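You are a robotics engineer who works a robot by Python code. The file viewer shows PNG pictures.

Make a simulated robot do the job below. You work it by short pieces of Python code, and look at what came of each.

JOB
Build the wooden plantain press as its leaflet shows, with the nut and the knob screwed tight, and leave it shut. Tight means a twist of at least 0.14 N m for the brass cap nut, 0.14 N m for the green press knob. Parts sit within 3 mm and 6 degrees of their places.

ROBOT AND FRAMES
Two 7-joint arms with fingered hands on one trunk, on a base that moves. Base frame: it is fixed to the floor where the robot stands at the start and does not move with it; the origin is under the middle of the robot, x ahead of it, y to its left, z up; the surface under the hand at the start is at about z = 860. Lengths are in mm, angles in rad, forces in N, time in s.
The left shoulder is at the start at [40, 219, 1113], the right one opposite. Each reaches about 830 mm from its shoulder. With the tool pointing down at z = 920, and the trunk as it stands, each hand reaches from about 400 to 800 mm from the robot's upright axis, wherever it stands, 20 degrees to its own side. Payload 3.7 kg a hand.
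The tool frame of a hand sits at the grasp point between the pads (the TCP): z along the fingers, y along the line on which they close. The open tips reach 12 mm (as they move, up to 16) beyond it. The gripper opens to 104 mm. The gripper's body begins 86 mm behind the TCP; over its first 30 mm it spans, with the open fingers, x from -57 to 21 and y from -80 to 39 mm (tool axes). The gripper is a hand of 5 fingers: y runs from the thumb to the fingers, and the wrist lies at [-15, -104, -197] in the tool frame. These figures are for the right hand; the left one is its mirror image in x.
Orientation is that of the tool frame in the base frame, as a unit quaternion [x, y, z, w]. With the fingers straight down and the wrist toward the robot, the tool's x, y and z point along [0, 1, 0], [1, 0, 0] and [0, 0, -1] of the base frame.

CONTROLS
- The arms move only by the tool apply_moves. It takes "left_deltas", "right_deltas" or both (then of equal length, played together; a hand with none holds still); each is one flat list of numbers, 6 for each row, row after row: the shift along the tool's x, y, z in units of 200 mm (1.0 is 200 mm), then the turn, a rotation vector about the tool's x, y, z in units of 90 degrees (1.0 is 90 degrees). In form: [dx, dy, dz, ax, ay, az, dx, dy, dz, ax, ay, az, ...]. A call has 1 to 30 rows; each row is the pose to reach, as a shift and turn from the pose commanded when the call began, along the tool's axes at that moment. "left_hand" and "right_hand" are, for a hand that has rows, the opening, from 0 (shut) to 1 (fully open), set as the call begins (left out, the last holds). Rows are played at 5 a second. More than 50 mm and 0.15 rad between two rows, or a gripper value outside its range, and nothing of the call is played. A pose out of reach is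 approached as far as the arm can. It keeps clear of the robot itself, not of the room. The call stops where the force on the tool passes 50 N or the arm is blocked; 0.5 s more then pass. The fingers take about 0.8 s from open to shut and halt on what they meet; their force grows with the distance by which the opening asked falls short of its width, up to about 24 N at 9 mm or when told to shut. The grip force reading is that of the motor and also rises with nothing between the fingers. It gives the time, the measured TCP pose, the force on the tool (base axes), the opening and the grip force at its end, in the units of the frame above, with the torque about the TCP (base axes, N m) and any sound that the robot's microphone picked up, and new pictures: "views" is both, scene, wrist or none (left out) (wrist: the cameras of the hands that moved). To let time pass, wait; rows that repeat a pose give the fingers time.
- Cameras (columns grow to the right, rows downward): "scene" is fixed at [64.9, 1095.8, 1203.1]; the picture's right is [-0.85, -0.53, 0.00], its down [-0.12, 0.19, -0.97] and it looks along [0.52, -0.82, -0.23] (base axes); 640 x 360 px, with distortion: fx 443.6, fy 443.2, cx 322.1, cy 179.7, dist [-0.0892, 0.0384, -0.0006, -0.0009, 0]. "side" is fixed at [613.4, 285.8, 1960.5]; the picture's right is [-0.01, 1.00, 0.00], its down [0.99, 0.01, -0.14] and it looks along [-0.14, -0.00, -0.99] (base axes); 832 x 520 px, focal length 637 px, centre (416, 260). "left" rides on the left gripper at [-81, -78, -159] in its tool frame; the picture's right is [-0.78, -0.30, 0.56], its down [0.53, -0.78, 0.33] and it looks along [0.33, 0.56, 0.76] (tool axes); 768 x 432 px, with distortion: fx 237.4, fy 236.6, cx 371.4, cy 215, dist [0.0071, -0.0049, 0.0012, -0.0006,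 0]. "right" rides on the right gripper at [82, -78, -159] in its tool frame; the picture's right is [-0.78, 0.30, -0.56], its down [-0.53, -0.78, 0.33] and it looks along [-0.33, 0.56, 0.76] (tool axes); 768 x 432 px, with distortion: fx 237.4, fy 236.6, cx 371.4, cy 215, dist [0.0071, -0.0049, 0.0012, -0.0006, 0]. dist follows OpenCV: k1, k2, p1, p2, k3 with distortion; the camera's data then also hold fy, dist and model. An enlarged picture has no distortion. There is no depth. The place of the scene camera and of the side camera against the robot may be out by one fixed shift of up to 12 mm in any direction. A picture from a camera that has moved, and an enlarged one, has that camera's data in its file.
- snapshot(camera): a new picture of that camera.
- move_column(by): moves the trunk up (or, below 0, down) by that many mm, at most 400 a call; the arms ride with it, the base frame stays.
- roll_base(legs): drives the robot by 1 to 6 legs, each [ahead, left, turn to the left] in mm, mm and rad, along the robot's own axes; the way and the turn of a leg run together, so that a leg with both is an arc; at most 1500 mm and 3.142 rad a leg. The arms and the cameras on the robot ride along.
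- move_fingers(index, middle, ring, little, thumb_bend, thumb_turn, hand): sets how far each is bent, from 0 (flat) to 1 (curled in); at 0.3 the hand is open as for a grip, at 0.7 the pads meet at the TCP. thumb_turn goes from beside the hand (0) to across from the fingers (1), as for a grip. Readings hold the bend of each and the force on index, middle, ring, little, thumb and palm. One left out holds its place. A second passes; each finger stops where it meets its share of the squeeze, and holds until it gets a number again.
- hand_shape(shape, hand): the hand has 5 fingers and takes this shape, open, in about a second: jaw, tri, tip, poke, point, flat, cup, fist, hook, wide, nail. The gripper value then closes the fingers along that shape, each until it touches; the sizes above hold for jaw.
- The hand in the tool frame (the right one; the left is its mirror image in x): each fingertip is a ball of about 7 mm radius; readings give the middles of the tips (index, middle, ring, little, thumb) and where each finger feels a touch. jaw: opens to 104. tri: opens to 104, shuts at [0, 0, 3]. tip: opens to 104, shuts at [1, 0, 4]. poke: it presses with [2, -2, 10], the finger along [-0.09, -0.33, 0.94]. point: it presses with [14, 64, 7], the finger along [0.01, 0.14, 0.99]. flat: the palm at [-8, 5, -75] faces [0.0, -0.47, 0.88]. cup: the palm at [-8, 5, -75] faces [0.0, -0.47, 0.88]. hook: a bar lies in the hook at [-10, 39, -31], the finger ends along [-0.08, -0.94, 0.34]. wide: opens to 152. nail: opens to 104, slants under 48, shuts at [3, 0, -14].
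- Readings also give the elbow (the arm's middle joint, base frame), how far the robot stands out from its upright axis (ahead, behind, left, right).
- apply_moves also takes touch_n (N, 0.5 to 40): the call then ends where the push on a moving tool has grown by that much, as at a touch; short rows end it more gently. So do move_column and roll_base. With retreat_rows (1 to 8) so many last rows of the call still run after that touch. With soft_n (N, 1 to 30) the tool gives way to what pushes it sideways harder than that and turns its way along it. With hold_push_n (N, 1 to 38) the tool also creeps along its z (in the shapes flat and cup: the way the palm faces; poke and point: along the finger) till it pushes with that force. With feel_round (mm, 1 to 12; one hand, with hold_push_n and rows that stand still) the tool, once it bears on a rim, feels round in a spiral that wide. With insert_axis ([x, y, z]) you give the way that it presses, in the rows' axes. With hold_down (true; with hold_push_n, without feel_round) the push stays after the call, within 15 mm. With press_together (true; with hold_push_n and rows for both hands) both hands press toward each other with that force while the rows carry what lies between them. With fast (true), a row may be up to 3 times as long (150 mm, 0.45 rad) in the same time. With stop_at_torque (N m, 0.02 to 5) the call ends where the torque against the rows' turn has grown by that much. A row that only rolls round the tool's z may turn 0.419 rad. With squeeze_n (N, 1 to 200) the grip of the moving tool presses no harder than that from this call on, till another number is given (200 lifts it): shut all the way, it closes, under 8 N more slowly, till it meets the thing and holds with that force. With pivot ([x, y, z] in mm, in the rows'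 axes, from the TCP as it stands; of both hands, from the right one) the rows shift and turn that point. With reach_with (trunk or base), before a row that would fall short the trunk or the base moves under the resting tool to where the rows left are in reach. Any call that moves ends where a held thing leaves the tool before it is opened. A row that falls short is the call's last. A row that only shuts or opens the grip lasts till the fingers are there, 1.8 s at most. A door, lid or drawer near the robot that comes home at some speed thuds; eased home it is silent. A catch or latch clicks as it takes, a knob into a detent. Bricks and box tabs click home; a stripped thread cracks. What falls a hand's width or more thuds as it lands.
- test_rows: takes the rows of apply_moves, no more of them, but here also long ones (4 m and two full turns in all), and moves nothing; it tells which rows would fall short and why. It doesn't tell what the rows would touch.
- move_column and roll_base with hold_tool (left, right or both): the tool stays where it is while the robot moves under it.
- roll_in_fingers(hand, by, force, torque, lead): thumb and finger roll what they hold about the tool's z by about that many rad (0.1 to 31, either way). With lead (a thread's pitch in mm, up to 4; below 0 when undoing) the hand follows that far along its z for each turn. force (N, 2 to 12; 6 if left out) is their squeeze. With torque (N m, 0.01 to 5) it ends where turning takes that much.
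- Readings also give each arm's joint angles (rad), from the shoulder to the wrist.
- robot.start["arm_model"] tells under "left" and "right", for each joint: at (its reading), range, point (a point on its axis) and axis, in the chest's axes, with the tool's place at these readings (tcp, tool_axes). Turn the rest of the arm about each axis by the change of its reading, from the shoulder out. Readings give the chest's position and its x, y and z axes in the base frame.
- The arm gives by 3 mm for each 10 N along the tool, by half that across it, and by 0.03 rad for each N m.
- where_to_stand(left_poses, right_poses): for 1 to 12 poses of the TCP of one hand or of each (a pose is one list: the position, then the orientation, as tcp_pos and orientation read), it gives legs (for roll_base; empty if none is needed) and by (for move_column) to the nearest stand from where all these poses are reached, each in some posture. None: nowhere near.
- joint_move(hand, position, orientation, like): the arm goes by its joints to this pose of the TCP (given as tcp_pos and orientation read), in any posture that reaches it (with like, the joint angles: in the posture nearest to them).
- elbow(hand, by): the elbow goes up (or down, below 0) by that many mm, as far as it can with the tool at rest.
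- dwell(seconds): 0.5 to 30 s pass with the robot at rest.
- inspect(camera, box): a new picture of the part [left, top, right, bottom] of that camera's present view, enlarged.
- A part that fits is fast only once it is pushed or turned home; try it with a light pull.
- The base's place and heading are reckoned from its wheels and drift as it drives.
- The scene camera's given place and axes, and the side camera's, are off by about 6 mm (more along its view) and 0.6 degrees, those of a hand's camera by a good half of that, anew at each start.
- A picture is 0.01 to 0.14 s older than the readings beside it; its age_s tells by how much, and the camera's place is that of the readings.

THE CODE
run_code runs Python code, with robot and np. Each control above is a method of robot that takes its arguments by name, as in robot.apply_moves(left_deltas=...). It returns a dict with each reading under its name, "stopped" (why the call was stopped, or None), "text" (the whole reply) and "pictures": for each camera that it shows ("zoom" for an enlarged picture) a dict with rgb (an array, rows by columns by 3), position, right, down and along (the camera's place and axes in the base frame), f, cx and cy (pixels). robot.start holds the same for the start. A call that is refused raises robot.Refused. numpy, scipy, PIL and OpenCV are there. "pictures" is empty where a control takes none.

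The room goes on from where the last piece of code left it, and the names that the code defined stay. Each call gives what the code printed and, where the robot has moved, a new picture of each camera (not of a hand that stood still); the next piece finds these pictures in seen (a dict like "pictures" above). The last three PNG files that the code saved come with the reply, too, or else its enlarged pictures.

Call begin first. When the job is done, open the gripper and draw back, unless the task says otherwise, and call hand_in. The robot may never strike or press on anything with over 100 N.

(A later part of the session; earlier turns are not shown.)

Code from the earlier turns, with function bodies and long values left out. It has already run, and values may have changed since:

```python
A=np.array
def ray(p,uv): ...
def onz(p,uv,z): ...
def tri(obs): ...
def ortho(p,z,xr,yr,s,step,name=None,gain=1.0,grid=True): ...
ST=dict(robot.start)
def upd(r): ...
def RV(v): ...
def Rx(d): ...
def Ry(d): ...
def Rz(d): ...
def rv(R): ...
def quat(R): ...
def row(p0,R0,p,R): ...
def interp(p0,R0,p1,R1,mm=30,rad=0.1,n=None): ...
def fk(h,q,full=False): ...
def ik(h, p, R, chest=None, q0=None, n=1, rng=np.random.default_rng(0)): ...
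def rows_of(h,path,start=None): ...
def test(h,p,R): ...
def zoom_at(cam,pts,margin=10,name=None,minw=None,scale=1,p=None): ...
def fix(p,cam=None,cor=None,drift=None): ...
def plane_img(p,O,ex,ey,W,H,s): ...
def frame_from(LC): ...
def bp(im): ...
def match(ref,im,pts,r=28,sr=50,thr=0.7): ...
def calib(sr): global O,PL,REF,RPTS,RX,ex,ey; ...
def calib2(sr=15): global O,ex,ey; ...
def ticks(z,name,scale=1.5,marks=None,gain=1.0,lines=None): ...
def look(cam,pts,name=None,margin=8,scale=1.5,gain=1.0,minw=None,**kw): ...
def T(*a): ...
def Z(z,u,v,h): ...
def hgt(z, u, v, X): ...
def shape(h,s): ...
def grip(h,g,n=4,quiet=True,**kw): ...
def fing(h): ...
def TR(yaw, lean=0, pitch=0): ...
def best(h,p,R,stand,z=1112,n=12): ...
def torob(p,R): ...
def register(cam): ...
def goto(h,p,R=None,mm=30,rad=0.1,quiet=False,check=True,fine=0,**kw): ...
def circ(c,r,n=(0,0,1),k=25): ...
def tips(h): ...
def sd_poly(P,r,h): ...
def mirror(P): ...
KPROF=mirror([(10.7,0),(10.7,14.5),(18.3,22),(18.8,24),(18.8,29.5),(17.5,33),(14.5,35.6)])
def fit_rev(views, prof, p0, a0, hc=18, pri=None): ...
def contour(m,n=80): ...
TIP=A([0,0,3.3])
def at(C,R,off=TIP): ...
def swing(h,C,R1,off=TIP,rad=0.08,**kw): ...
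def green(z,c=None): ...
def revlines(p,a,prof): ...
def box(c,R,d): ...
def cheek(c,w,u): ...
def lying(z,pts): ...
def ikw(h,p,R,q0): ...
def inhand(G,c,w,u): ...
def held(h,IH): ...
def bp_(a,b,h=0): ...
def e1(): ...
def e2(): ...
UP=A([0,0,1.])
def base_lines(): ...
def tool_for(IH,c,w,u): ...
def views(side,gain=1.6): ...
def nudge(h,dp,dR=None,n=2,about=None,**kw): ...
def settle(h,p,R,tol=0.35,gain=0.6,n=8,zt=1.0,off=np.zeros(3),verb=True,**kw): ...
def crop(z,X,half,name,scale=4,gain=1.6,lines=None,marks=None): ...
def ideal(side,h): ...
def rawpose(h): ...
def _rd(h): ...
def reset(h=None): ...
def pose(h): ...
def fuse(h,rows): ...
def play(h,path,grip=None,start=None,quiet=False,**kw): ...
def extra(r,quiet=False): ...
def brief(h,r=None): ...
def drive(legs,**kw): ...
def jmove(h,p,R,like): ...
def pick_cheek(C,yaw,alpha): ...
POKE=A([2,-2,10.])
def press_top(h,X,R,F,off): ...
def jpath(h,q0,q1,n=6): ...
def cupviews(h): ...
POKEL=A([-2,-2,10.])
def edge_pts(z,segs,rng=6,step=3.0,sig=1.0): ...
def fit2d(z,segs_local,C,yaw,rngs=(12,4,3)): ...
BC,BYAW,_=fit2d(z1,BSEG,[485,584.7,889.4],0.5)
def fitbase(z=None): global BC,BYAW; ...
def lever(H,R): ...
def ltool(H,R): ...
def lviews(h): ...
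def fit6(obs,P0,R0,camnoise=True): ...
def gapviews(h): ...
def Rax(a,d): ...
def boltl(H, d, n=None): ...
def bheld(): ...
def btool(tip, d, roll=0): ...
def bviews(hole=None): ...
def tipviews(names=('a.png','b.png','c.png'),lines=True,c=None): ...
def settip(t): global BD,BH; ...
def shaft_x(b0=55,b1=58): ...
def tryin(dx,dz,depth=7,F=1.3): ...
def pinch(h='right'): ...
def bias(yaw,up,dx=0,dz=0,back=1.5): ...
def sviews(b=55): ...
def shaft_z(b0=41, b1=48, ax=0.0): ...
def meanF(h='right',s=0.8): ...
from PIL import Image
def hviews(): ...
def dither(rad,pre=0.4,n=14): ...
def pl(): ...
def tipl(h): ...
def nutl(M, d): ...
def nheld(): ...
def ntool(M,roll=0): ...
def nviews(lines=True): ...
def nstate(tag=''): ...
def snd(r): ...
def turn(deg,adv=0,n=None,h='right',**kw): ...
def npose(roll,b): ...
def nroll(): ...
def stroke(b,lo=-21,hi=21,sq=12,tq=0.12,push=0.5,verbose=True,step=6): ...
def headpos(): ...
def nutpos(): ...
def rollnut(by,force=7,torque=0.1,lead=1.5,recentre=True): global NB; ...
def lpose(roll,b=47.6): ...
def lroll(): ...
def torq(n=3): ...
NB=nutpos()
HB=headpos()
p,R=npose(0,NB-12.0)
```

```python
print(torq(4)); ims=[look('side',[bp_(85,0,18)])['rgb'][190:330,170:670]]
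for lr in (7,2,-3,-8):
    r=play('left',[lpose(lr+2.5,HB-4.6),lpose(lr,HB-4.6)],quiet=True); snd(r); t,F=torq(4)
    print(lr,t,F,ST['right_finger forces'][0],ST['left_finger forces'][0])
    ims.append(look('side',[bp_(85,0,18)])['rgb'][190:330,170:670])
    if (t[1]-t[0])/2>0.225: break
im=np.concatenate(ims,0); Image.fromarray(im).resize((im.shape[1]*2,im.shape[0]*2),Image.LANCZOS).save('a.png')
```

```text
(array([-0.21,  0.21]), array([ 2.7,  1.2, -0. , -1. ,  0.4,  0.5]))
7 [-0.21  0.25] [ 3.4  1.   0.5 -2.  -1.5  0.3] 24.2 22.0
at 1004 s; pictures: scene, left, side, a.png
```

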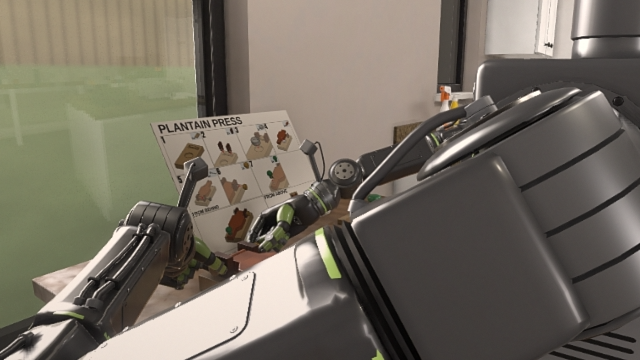

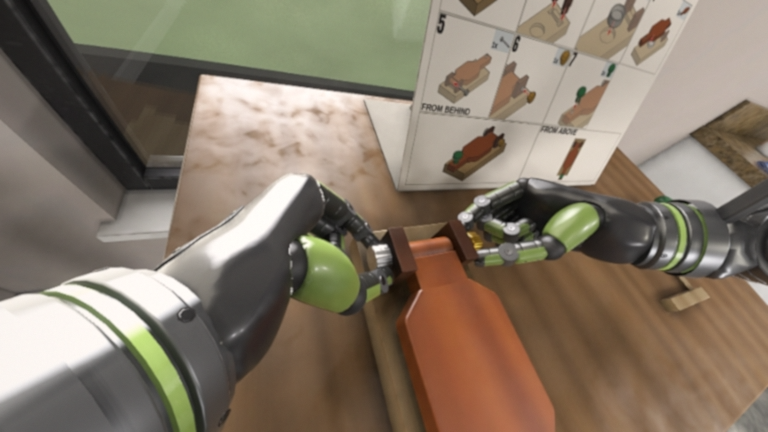

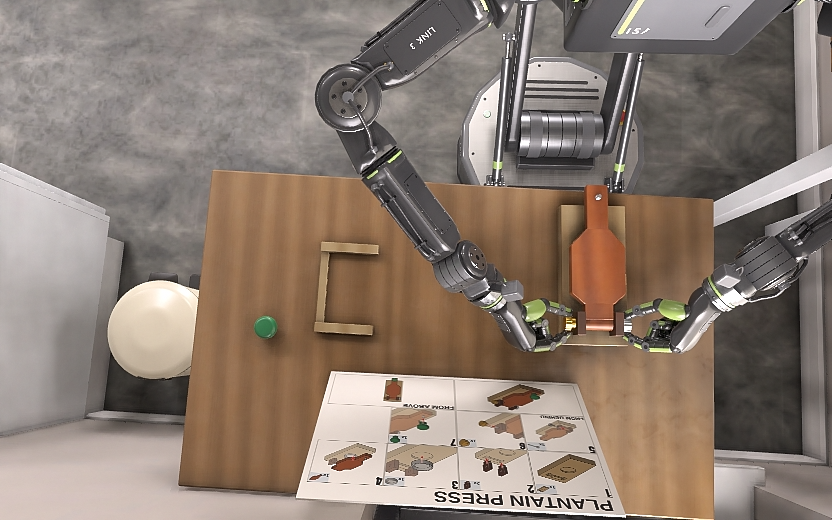

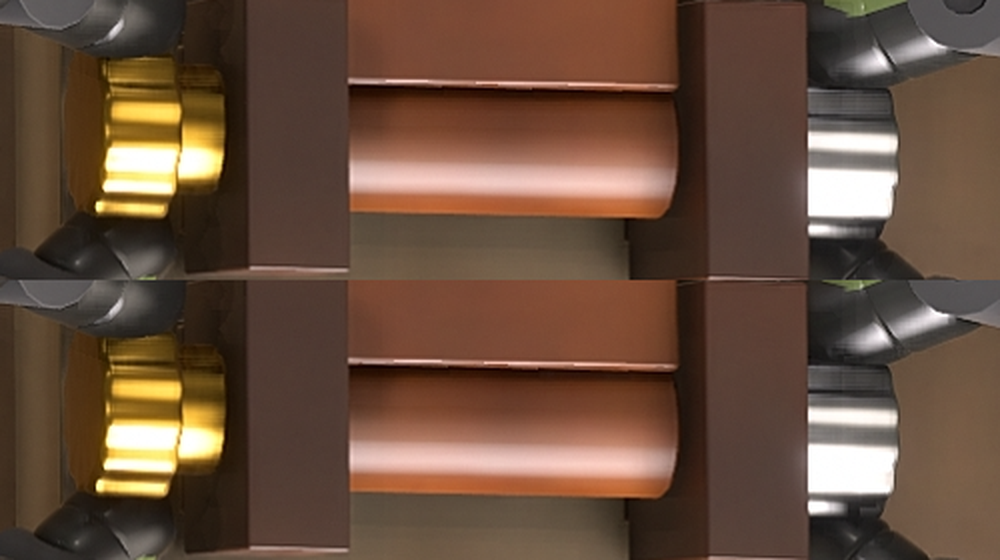

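```python
r=play('right',[npose(rr,NB-12.0) for rr in (14,10,7)],quiet=True); print(torq(2))
grip('right',0.30,n=3); print(torq(2))
r=play('right',[npose(3,NB-12.0),npose(0,NB-12.0)],quiet=True)
grip('right',0.4,n=2)
p,R=pose('right'); goto('right',p-25*e2()+[0,0,8],R,mm=8,quiet=True,touch_n=3)
goto('right',p-50*e2()+[0,0,70],R,quiet=True)
grip('left',0.30,n=3); play('left',[lpose(3,HB-4.6),lpose(0,HB-4.6)],quiet=True); grip('left',0.42,n=2)
p,R=pose('left'); goto('left',p-25*R[:,2],R,mm=8,quiet=True,touch_n=3); goto('left',p-70*R[:,2]+[0,0,30],R,quiet=True)
swing('right',[540,400,1020],TR(-10,-20),quiet=True)
fitbase(); print('head',headpos(),'nut',nutpos())
STUD=bp_(-127,0,28)
L=pl()+lever(bp_(85,0,18),Rz(BYAW))
zs=look('side',[bp_(120,55),bp_(-150,-55)],'a.png',gain=1.2,lines=L)
z2=crop(look('side',[A([574,20,880.])]),[574,20,880.],110,'b.png',3,gain=1.3)
zl=look('left',[bp_(120,55),bp_(85,-55),bp_(0,0,30)],'c.png',gain=1.2)
```

```text
(array([-0.12,  0.14]), array([-0.6,  1. ,  0.1, -1. , -2.8,  0.2]))
(array([-0.01, -0.01]), array([-0.6, -0.4,  0.1,  0.1, -2.9,  0.7]))
   q [1.796, 1.189, -1.662, 2.0, 1.279, -1.04, 1.192] elbow [194.5, 132.2, 1181.7]
base [483.24 578.18 889.4 ] -1.1 0.5
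head 52.45 nut -38.6
at 1021 s; pictures: scene, right, left, side, a.png, b.png, c.png
```

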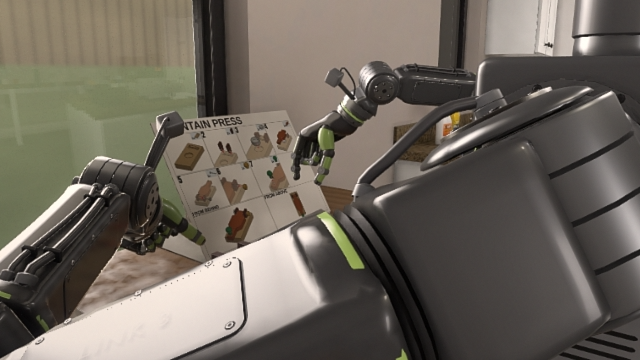

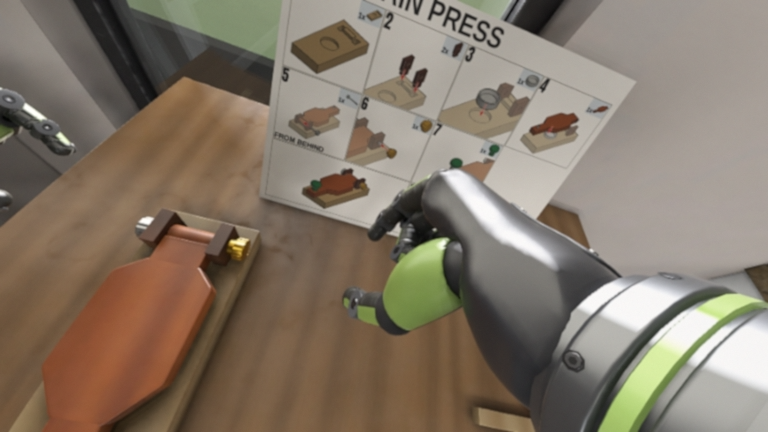

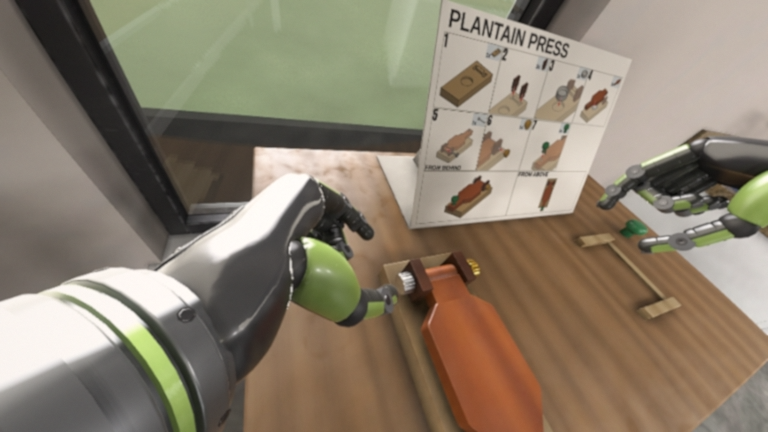

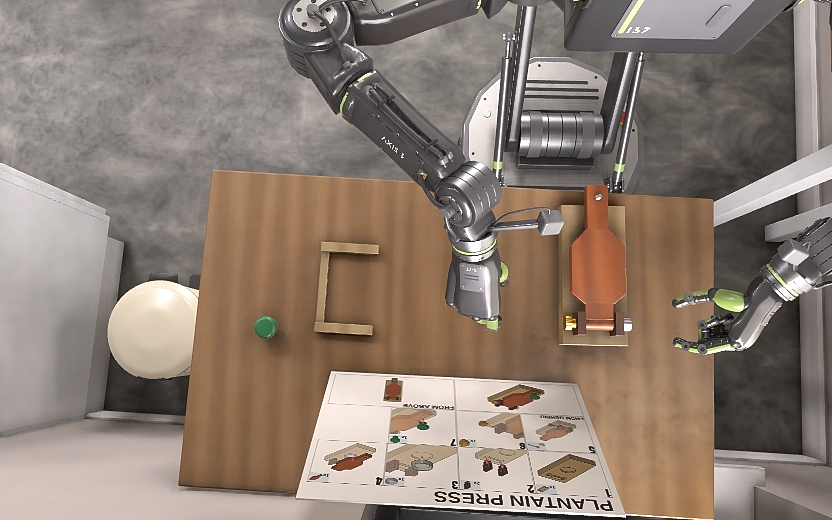

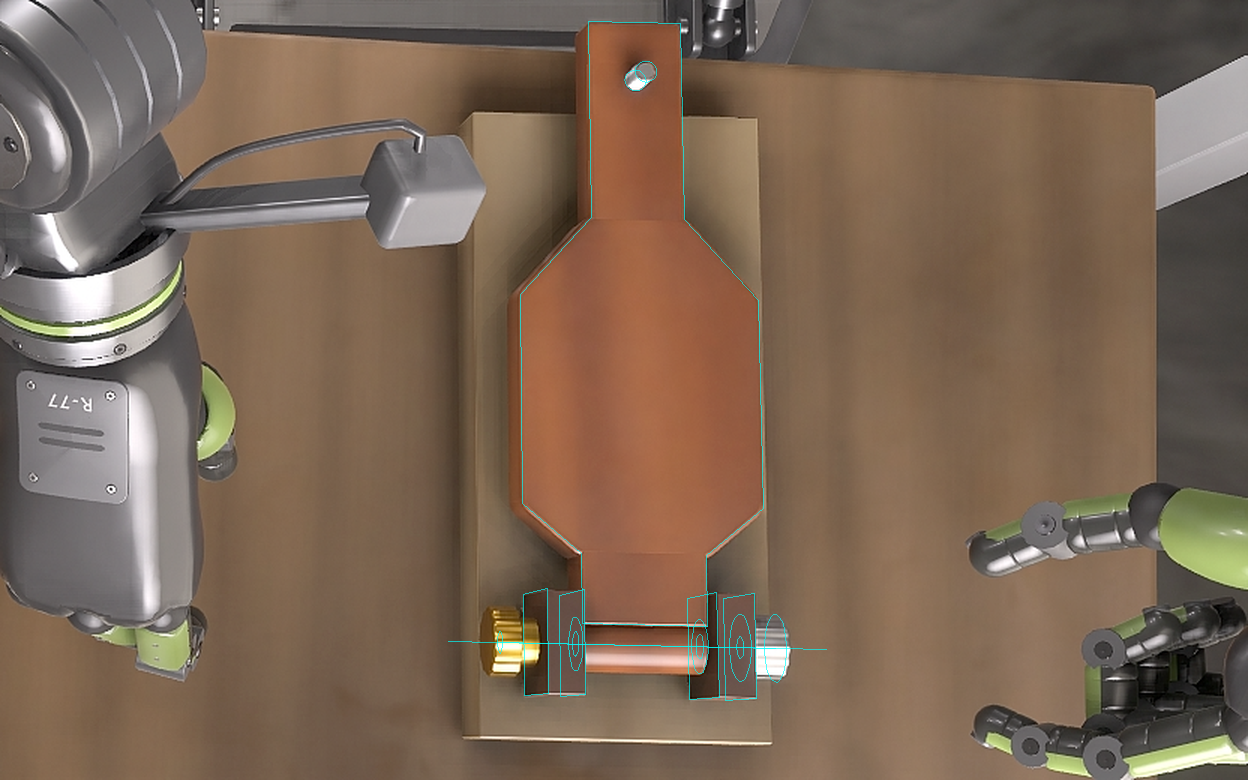

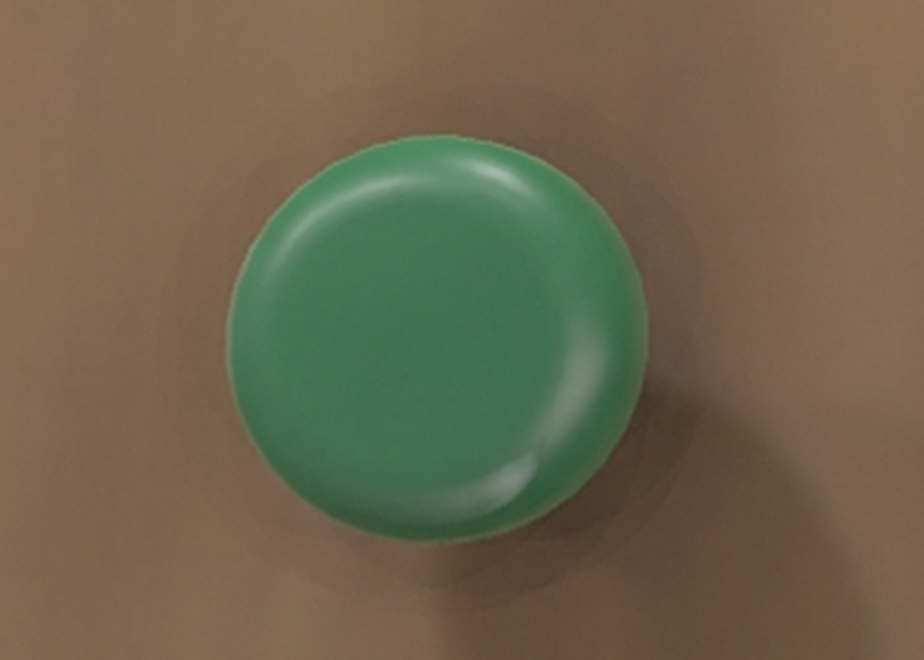

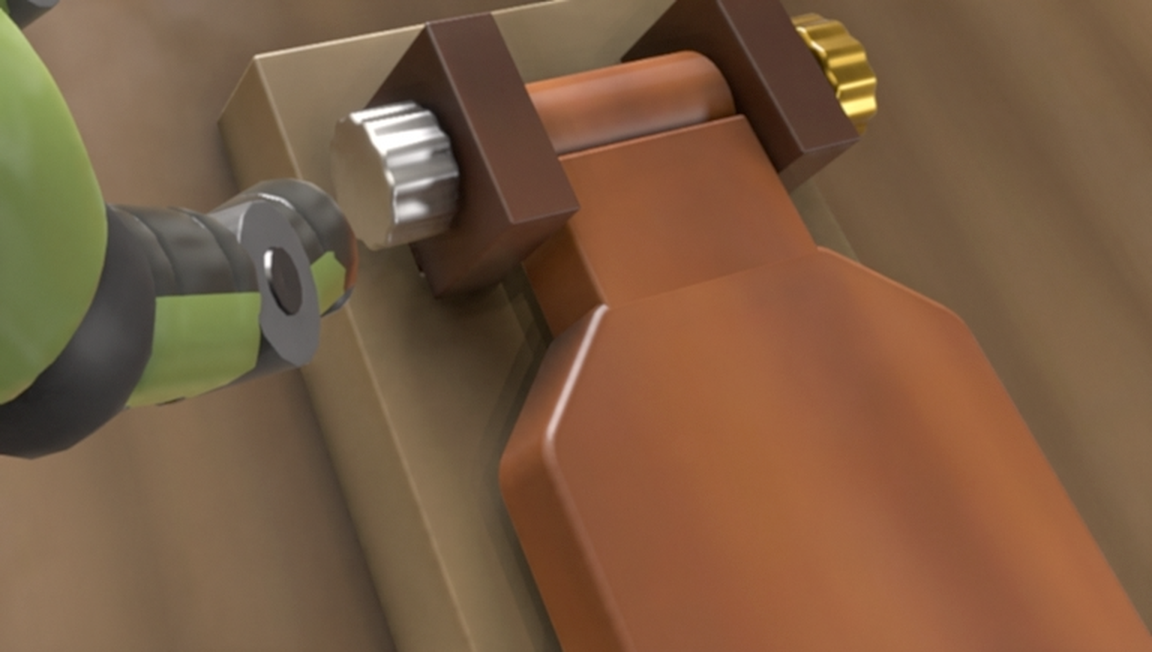

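```python
print(KPROF, POKE, POKEL)
KS=bp_(-127,0,28+26.7+6)
for st in [(34,647,-1),(34,647,-25),(-70,647,-1),(-110,680,-1)]:
    print(st)
    for yaw in (0,20,45,70):
        R=TR(yaw); print('  knob',yaw,best('right',at(KS,R),R,st,z=1150,n=4))
    for yaw,lean in ((-20,35),(-50,20)):
        R=TR(yaw,lean); print('  hold',yaw,lean,best('left',at(bp_(20,10,30),R,POKEL),R,st,z=1150,n=4))
for yaw in (-45,-30,-10): R=TR(yaw); print('pick',yaw,best('right',at([574,20,886.5],R),R,(34,647,-1),z=1150,n=4))
```

```text
[(10.7, 0), (10.7, 14.5), (18.3, 22), (18.8, 24), (18.8, 29.5), (17.5, 33), (14.5, 35.6), (-14.5, 35.6), (-17.5, 33), (-18.8, 29.5), (-18.8, 24), (-18.3, 22), (-10.7, 14.5), (-10.7, 0)] [ 2. -2. 10.] [-2. -2. 10.]
(34, 647, -1)
  knob 0 margin 0.01 q [ 1.78  0.46 -1.75  2.5   1.04 -1.66  2.04] elbow [ 354.  297. 1208.]
  knob 20 none
  knob 45 margin 0.02 q [ 1.75  0.81 -1.75  2.49  1.05 -1.06  1.04] elbow [ 296.  205. 1187.]
  knob 70 margin 0.15 q [ 2.28  0.66 -2.37  2.36  1.49 -0.36  0.41] elbow [ 272.  238. 1309.]
  hold -20 35 margin 0.66 q [ 1.12  0.56 -1.24  1.85  1.02 -0.9   1.13] elbow [ 334. 1013. 1037.]
  hold -50 20 margin 0.82 q [ 1.21  0.42 -1.2   1.61  1.38 -1.08  0.33] elbow [ 359.  971. 1052.]
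(34, 647, -25)
  knob 0 margin 0.29 q [ 1.76  0.13 -1.71  2.22  1.01 -1.44  1.74] elbow [ 249.  278. 1208.]
  knob 20 margin 0.28 q [ 1.74  0.26 -1.71  2.23  1.   -1.2   1.35] elbow [ 229.  243. 1199.]
  knob 45 margin 0.35 q [ 1.72  0.36 -1.71  2.16  1.22 -0.9   0.74] elbow [ 209.  218. 1193.]
  knob 70 margin 0.50 q [ 1.57  0.38 -1.57  2.01  1.59 -0.93 -0.04] elbow [ 208.  213. 1150.]
  hold -20 35 margin 0.30 q [ 0.39  0.84 -0.38  2.21 -2.28  1.2  -2.05] elbow [350. 994. 957.]
  hold -50 20 margin 0.50 q [ 1.08  1.04 -1.11  2.01  1.34 -0.97  0.59] elbow [ 417. 1001. 1077.]
(-70, 647, -1)
  knob 0 margin 0.34 q [ 1.75  0.53 -1.76  2.18  1.   -1.46  1.7 ] elbow [ 242.  276. 1198.]
  knob 20 margin 0.32 q [ 1.74  0.66 -1.75  2.19  1.01 -1.21  1.31] elbow [ 223.  243. 1190.]
  knob 45 margin 0.40 q [ 1.72  0.75 -1.75  2.11  1.23 -0.92  0.7 ] elbow [ 205.  218. 1184.]
  knob 70 margin 0.55 q [ 1.58  0.77 -1.59  1.96  1.61 -0.92 -0.06] elbow [ 204.  215. 1153.]
  hold -20 35 margin 0.79 q [ 1.17  0.39 -1.16  1.37  1.26 -0.88  0.72] elbow [ 255.  961. 1042.]
  hold -50 20 margin 0.59 q [ 1.24  0.18 -1.04  1.03  1.45 -1.17 -0.08] elbow [ 275.  899. 1059.]
(-110, 680, -1)
  knob 0 margin 0.43 q [ 1.75  0.63 -1.77  2.08  0.99 -1.36  1.54] elbow [ 187.  282. 1193.]
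  knob 20 margin 0.44 q [ 1.73  0.74 -1.76  2.07  1.06 -1.11  1.13] elbow [ 168.  256. 1187.]
  knob 45 margin 0.54 q [ 1.7   0.81 -1.73  1.98  1.35 -0.88  0.47] elbow [ 154.  239. 1176.]
  knob 70 margin 0.71 q [ 1.52  0.79 -1.51  1.81  1.71 -0.98 -0.27] elbow [ 159.  243. 1140.]
  hold -20 35 margin 0.60 q [ 1.21  0.2  -1.11  1.07  1.3  -0.88  0.56] elbow [ 231.  937. 1047.]
  hold -50 20 margin 0.34 q [ 1.64 -0.06 -2.13  0.54 -0.41  0.89  2.64] elbow [ 248.  855. 1162.]
pick -45 margin 0.74 q [ 1.58  1.17 -1.82  1.07  1.19 -0.89  0.88] elbow [ 207.  139. 1146.]
pick -30 margin 0.80 q [ 1.54  1.2  -1.76  1.03  1.39 -0.78  0.47] elbow [ 198.  134. 1142.]
pick -10 margin 0.84 q [ 1.4   1.18 -1.53  0.87  1.73 -0.8  -0.22] elbow [ 201.  137. 1126.]
at 1021 s; pictures: none, as the robot has not moved
```

```python
goto('left',[545,880,1075],TR(-25,10,10),quiet=True); shape('left','poke')
drive([[0,0,-np.radians(24)]]); register('left')
RK=TR(-15); grip('right',0.62)
goto('right',[520,40,1010],RK)
K0=A([574,20,859.8])
zs=look('side',[K0]); zr=look('right',[K0,K0+[0,0,36]])
try: register('right')
except Exception as ex: print(ex)
zr=look('right',[K0,K0+[0,0,36]])
kp,ka,e=fit_rev([(zs,contour(green(zs))),(zr,contour(green(zr)))],KPROF,K0,UP); print(kp,ka,e)
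def knobl(p,a=UP): return [circ(A(p)+h*A(a),r,a) for r,h in((10.7,0),(10.7,14.5),(18.8,24),(18.8,29.5),(14.5,35.6))]
ticks(zs,'a.png',1.3,lines=knobl(kp,ka)); ticks(zr,'b.png',1.3,lines=knobl(kp,ka))
```

```text
robot [34.4, 643.4, -0.436] None chest [35.8, 644.1, 1150.6]
register left 69 drift [-0.98  5.96 -2.98] view err [-0.34 -0.4  -0.52  1.2  -1.11  0.08] rms 0.15
right t 1031.5 p [ 520.11   38.65 1010.2 ] z [ 0. -0. -1.] y [ 0.97 -0.26  0.  ] F [-0.2, -0.5, -0.6] M [-0.01, -0.01, 0.02] open 65.4 gf 0.0 ff [0.0, 0.0, 0.0, 0.1, 0.1, 0.0] 
   err [ 0.11 -1.35  0.2 ] 0.14 q [1.676, 0.644, -1.569, 0.749, 1.63, -1.028, -0.086] elbow [145.4, 162.0, 1179.1]
register: too few 6
[575.93  19.68 861.75] [-0.03 -0.01  1.  ] 0.19975169864663
at 1031 s; pictures: scene, right, left, side, a.png, b.png
```

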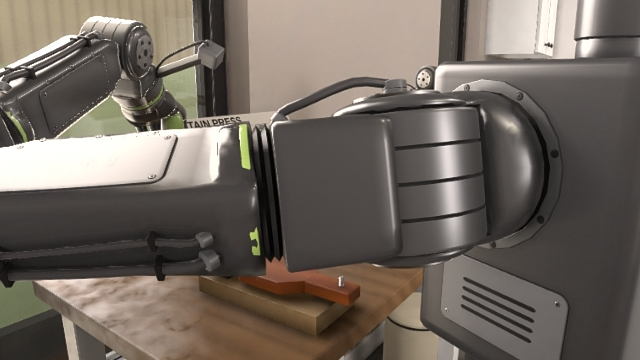

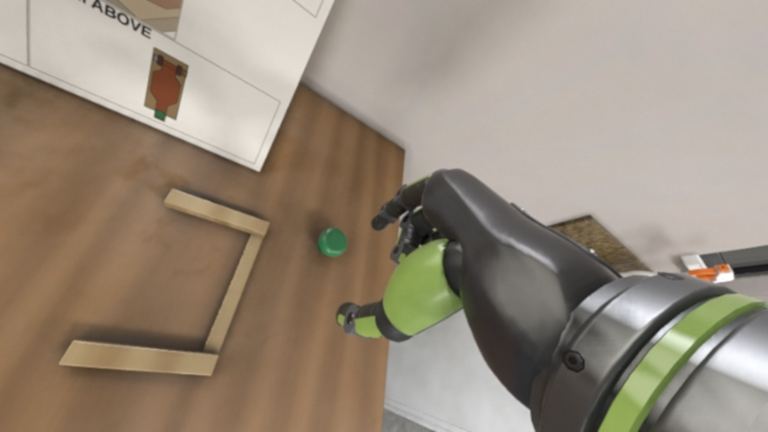

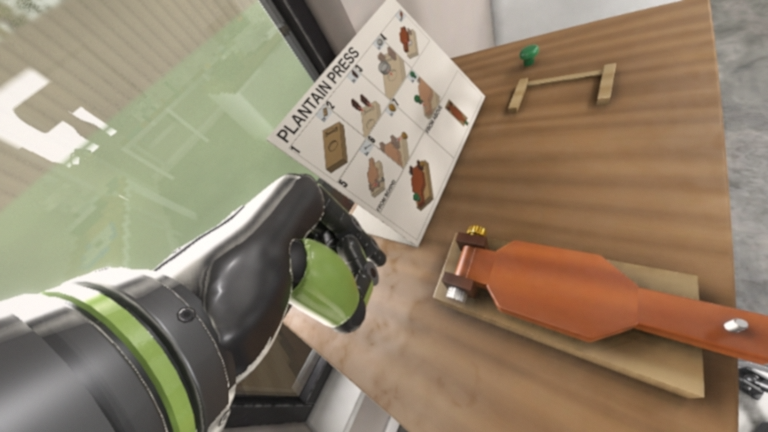

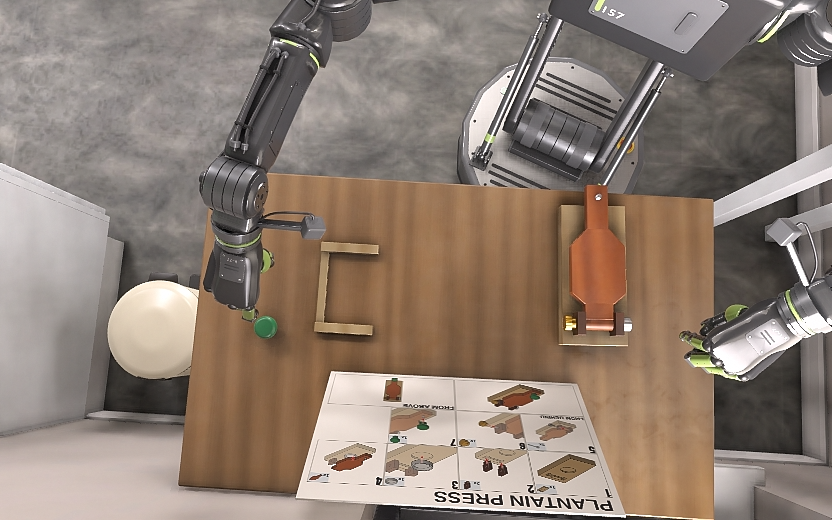

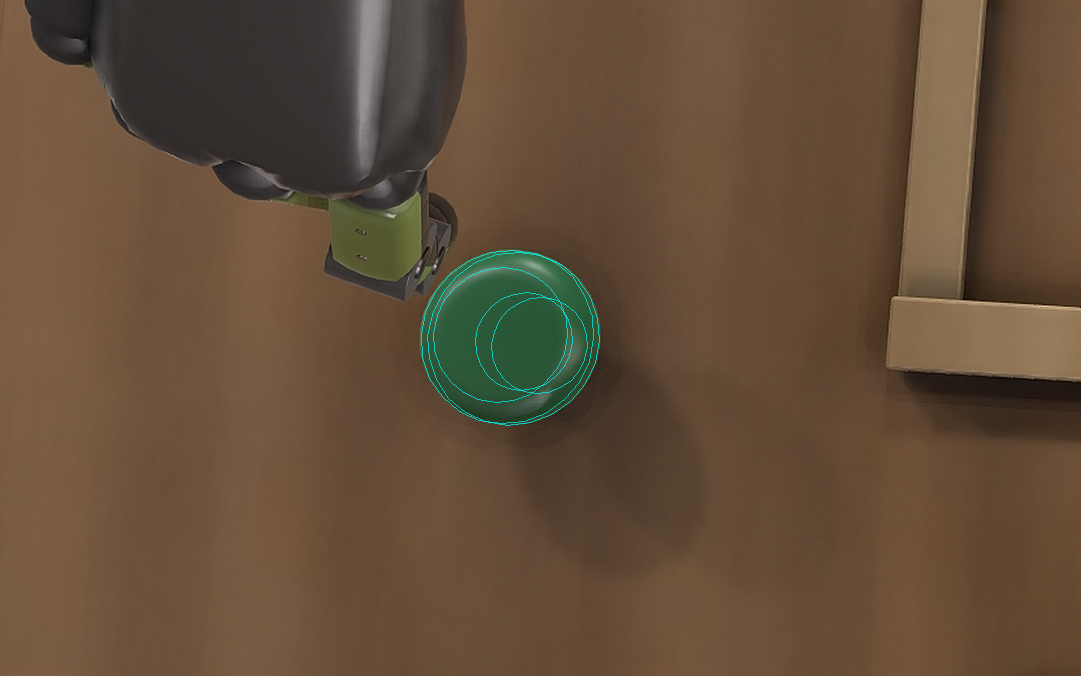

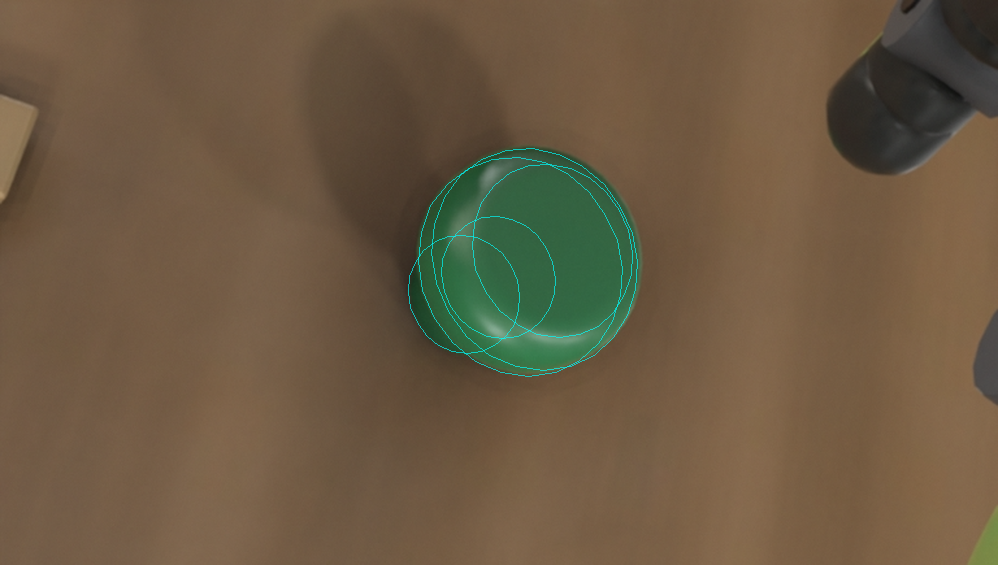

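```python
K0=A([575.1,19.0,859.8]); CK=K0+[0,0,27.3]
goto('right',at(CK,RK)+[0,0,70],RK,mm=15,quiet=True)
goto('right',at(CK,RK)+[0,0,28],RK,mm=6,touch_n=2)
L=knobl(K0)+tipl('right')
zs=look('side',[K0],'a.png',lines=L); zr=look('right',[K0,tips('right')[0],tips('right')[4]],'b.png',lines=L)
kp,ka,e=fit_rev([(zr,contour(green(zr)))],KPROF,K0,UP,pri=A([0,0,3,3,3])); print(kp,ka,e,kp+26.7*ka)
```

```text
Traceback (most recent call last):
  File "code137", line 2, in <module>
    goto('right',at(CK,RK)+[0,0,70],RK,mm=15,quiet=True)
    ~~~~^^^^^^^^^^^^^^^^^^^^^^^^^^^^^^^^^^^^^^^^^^^^^^^^
  File "code21", line 36, in goto
    if not t.startswith('every'): raise Exception(t)
                                  ^^^^^^^^^^^^^^^^^^
Exception: right hand would fall short: row 6, 7, 8, 9, 10 (row 6: the arm is stretched; short by 4.0 mm and 0.0 rad; no clear posture reaches the last pose from here; it does with the base 100.0 mm ahead and 0.0 to the left; it does with the tool turned by [-0.14, -0.506, 0.0] rad about the base axes; with reach_with the robot looks for a place from which the rows are in reach)
right fingertips at the last pose, as now bent (base frame): [[615.0, 5.0, 957.0], [571.0, 7.0, 1007.0], [563.0, -7.0, 1015.0], [559.0, -19.0, 1022.0], [538.0, 25.0, 957.0]]
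at 1031 s; pictures: scene, side
```

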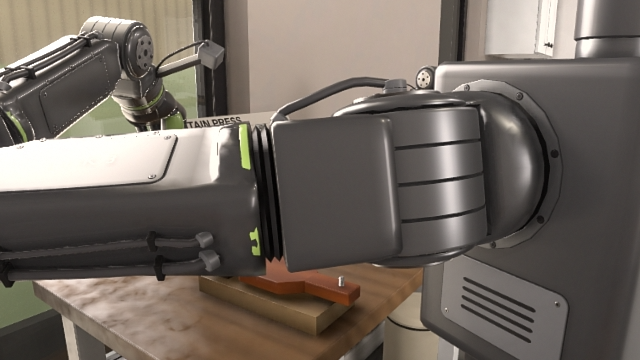

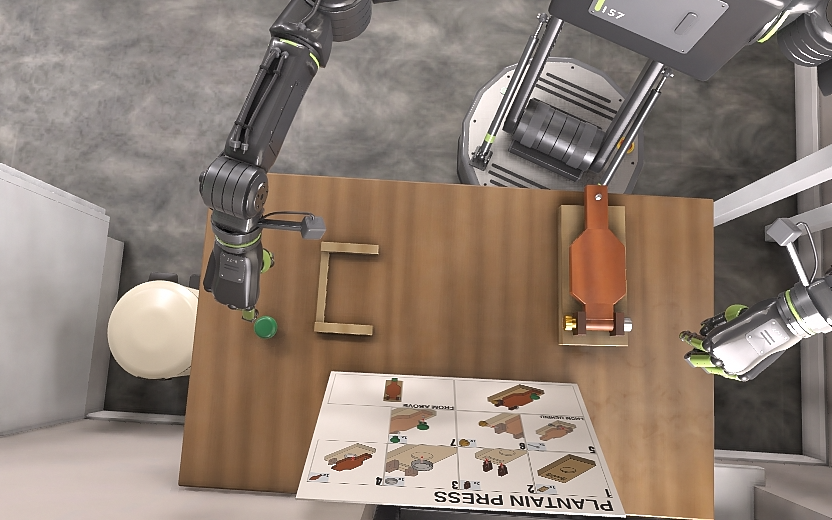

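```python
for yaw in (-35,-45): R=TR(yaw); print(yaw,test('right',at(CK,R),R)[:150]); ikw('right',at(CK,R),R,ST['right_joint angles'])
for st in [(20,540,-15),(0,540,-10),(10,560,-20)]:
    print(st)
    R=TR(-30); print('  pick',best('right',at(CK,R),R,st,z=1150,n=4))
    for yaw in (20,45,60):
        R=TR(yaw); print('  knob',yaw,best('right',at(KS,R),R,st,z=1150,n=4))
    for yaw,lean in ((-20,35),(-40,25)):
        R=TR(yaw,lean); print('  hold',yaw,lean,best('left',at(bp_(20,10,30),R,POKEL),R,st,z=1150,n=4))
```

```text
-35 right hand would fall short: row 9, 10 (row 9: joint 4 at its end (1 is at the shoulder); short by 14.0 mm and 0.035 rad; no clear posture reaches the
ik 0.0662 [ 1.46  0.25 -1.62  0.13  1.58 -0.75  0.08] [ 234.  242. 1115.] 0.1
-45 right hand would fall short: row 9, 10 (row 9: the arm is stretched; short by 13.0 mm and 0.052 rad; no clear posture reaches the last pose from here;
ik 0.0609 [ 1.46  0.23 -1.6   0.13  1.39 -0.78  0.35] [ 240.  249. 1115.] 0.1
(20, 540, -15)
  pick margin 0.88 q [ 1.51  0.74 -1.68  1.07  1.16 -0.9   0.77] elbow [ 187.   59. 1132.]
  knob 20 margin 0.41 q [ 1.52  0.04 -1.53  2.1   0.9  -1.54  1.44] elbow [ 309.  241. 1134.]
  knob 45 margin 0.43 q [ 1.52  0.16 -1.53  2.08  1.03 -1.22  0.94] elbow [ 297.  203. 1134.]
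  knob 60 margin 0.49 q [ 1.55  0.21 -1.56  2.03  1.21 -1.03  0.6 ] elbow [ 293.  190. 1145.]
  hold -20 35 margin 0.44 q [ 1.51  1.25 -1.76  2.07 -1.85  0.52 -2.09] elbow [ 305.  994. 1141.]
  hold -40 25 margin 0.58 q [ 1.08  1.12 -1.13  1.93  1.54 -0.89  0.41] elbow [ 321.  971. 1086.]
(0, 540, -10)
  pick margin 0.88 q [ 1.51  0.83 -1.68  1.07  1.17 -0.9   0.78] elbow [ 187.   59. 1133.]
  knob 20 margin 0.42 q [ 1.52  0.12 -1.53  2.1   0.9  -1.54  1.44] elbow [ 309.  241. 1135.]
  knob 45 margin 0.43 q [ 1.52  0.25 -1.52  2.08  1.03 -1.22  0.95] elbow [ 297.  203. 1135.]
  knob 60 margin 0.49 q [ 1.56  0.29 -1.56  2.02  1.22 -1.03  0.6 ] elbow [ 293.  190. 1146.]
  hold -20 35 margin 0.59 q [ 1.01  1.04 -1.1   1.92  1.32 -0.78  0.84] elbow [ 274.  980. 1065.]
  hold -40 25 margin 0.75 q [ 1.11  0.93 -1.12  1.77  1.56 -0.96  0.32] elbow [ 302.  955. 1070.]
(10, 560, -20)
  pick margin 0.72 q [ 1.51  0.52 -1.71  0.76  1.33 -0.84  0.56] elbow [ 192.  110. 1131.]
  knob 20 margin 0.44 q [ 1.52  0.04 -1.53  2.06  0.92 -1.47  1.34] elbow [ 272.  238. 1134.]
  knob 45 margin 0.49 q [ 1.53  0.15 -1.54  2.02  1.09 -1.15  0.83] elbow [ 259.  205. 1139.]
  knob 60 margin 0.56 q [ 1.57  0.18 -1.57  1.96  1.3  -0.98  0.46] elbow [ 255.  196. 1151.]
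  hold -20 35 margin 0.41 q [ 0.36  1.02 -0.34  2.1   1.15 -1.02  0.87] elbow [286. 975. 998.]
  hold -40 25 margin 0.55 q [ 1.07  1.19 -1.14  1.96  1.52 -0.85  0.47] elbow [ 334.  980. 1095.]
at 1031 s; pictures: scene, side
```

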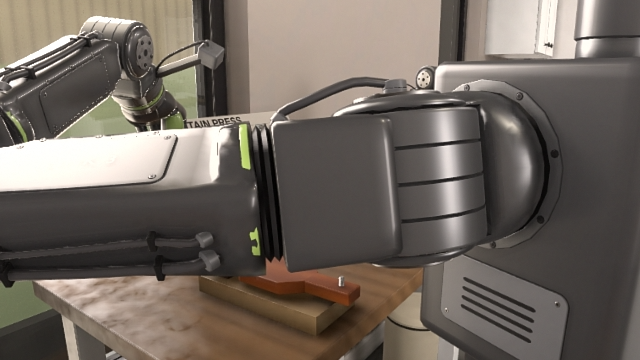

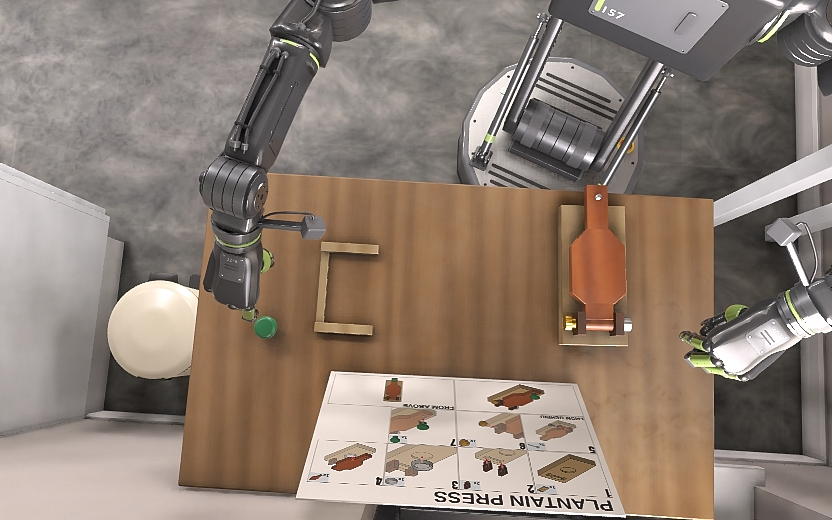

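```python
goto('right',[440,90,1030],TR(-30),quiet=True)
drive([[8,-110,0],[0,0,np.radians(15)]]); register('left'); register('right')
RK=TR(-25)
goto('right',at(CK,RK)+[0,0,80],RK,mm=20,quiet=True)
goto('right',at(CK,RK)+[0,0,32],RK,mm=6,touch_n=2)
L=knobl(K0)+tipl('right')
zs=look('side',[K0],'a.png',lines=L); zr=look('right',[K0,tips('right')[0],tips('right')[4]],'b.png',lines=L)
kp,ka,e=fit_rev([(zr,contour(green(zr)))],KPROF,K0,UP,pri=A([0,0,3,3,3])); print(kp,ka,e,kp+26.7*ka)
```

```text
robot [0.6, 544.8, -0.184] None chest [-2.1, 544.5, 1146.4]
register left 74 drift [1.5  6.22 4.18] view err [-0.32 -0.39 -0.49 -1.48 -0.96  1.74] rms 0.19
register right 19 drift [1.59 6.62 3.66] view err [-0.09 -0.19  0.12 -0.66 -0.35  1.21] rms 0.19
right t 1039.6 p [575.12  18.71 921.93] z [ 0. -0. -1.] y [ 0.91 -0.42  0.  ] F [-0.5, -0.4, 0.1] M [0.0, -0.02, 0.0] open 65.4 gf 0.0 ff [0.0, 0.1, 0.1, 0.0, 0.0, 0.0] 
   err [ 0.02 -0.29 -0.47] 0.15 q [1.607, 0.845, -1.747, 1.04, 1.316, -0.885, 0.597] elbow [179.4, 58.6, 1154.0]
Traceback (most recent call last):
  File "code139", line 8, in <module>
    kp,ka,e=fit_rev([(zr,contour(green(zr)))],KPROF,K0,UP,pri=A([0,0,3,3,3])); print(kp,ka,e,kp+26.7*ka)
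            ~~~~~~~^^^^^^^^^^^^^^^^^^^^^^^^^^^^^^^^^^^^^^^^^^^^^^^^^^^^^^^^^^
  File "code25", line 21, in fit_rev
    s=least_squares(f,np.zeros(5),loss='cauchy',f_scale=.5,diff_step=None,x_scale=1,jac='3-point')
  File "code25", line 19, in f
    if pri: out.append(x*pri)
       ^^^
ValueError: The truth value of an array with more than one element is ambiguous. Use a.any() or a.all()
at 1040 s; pictures: scene, right, left, side, a.png, b.png
```

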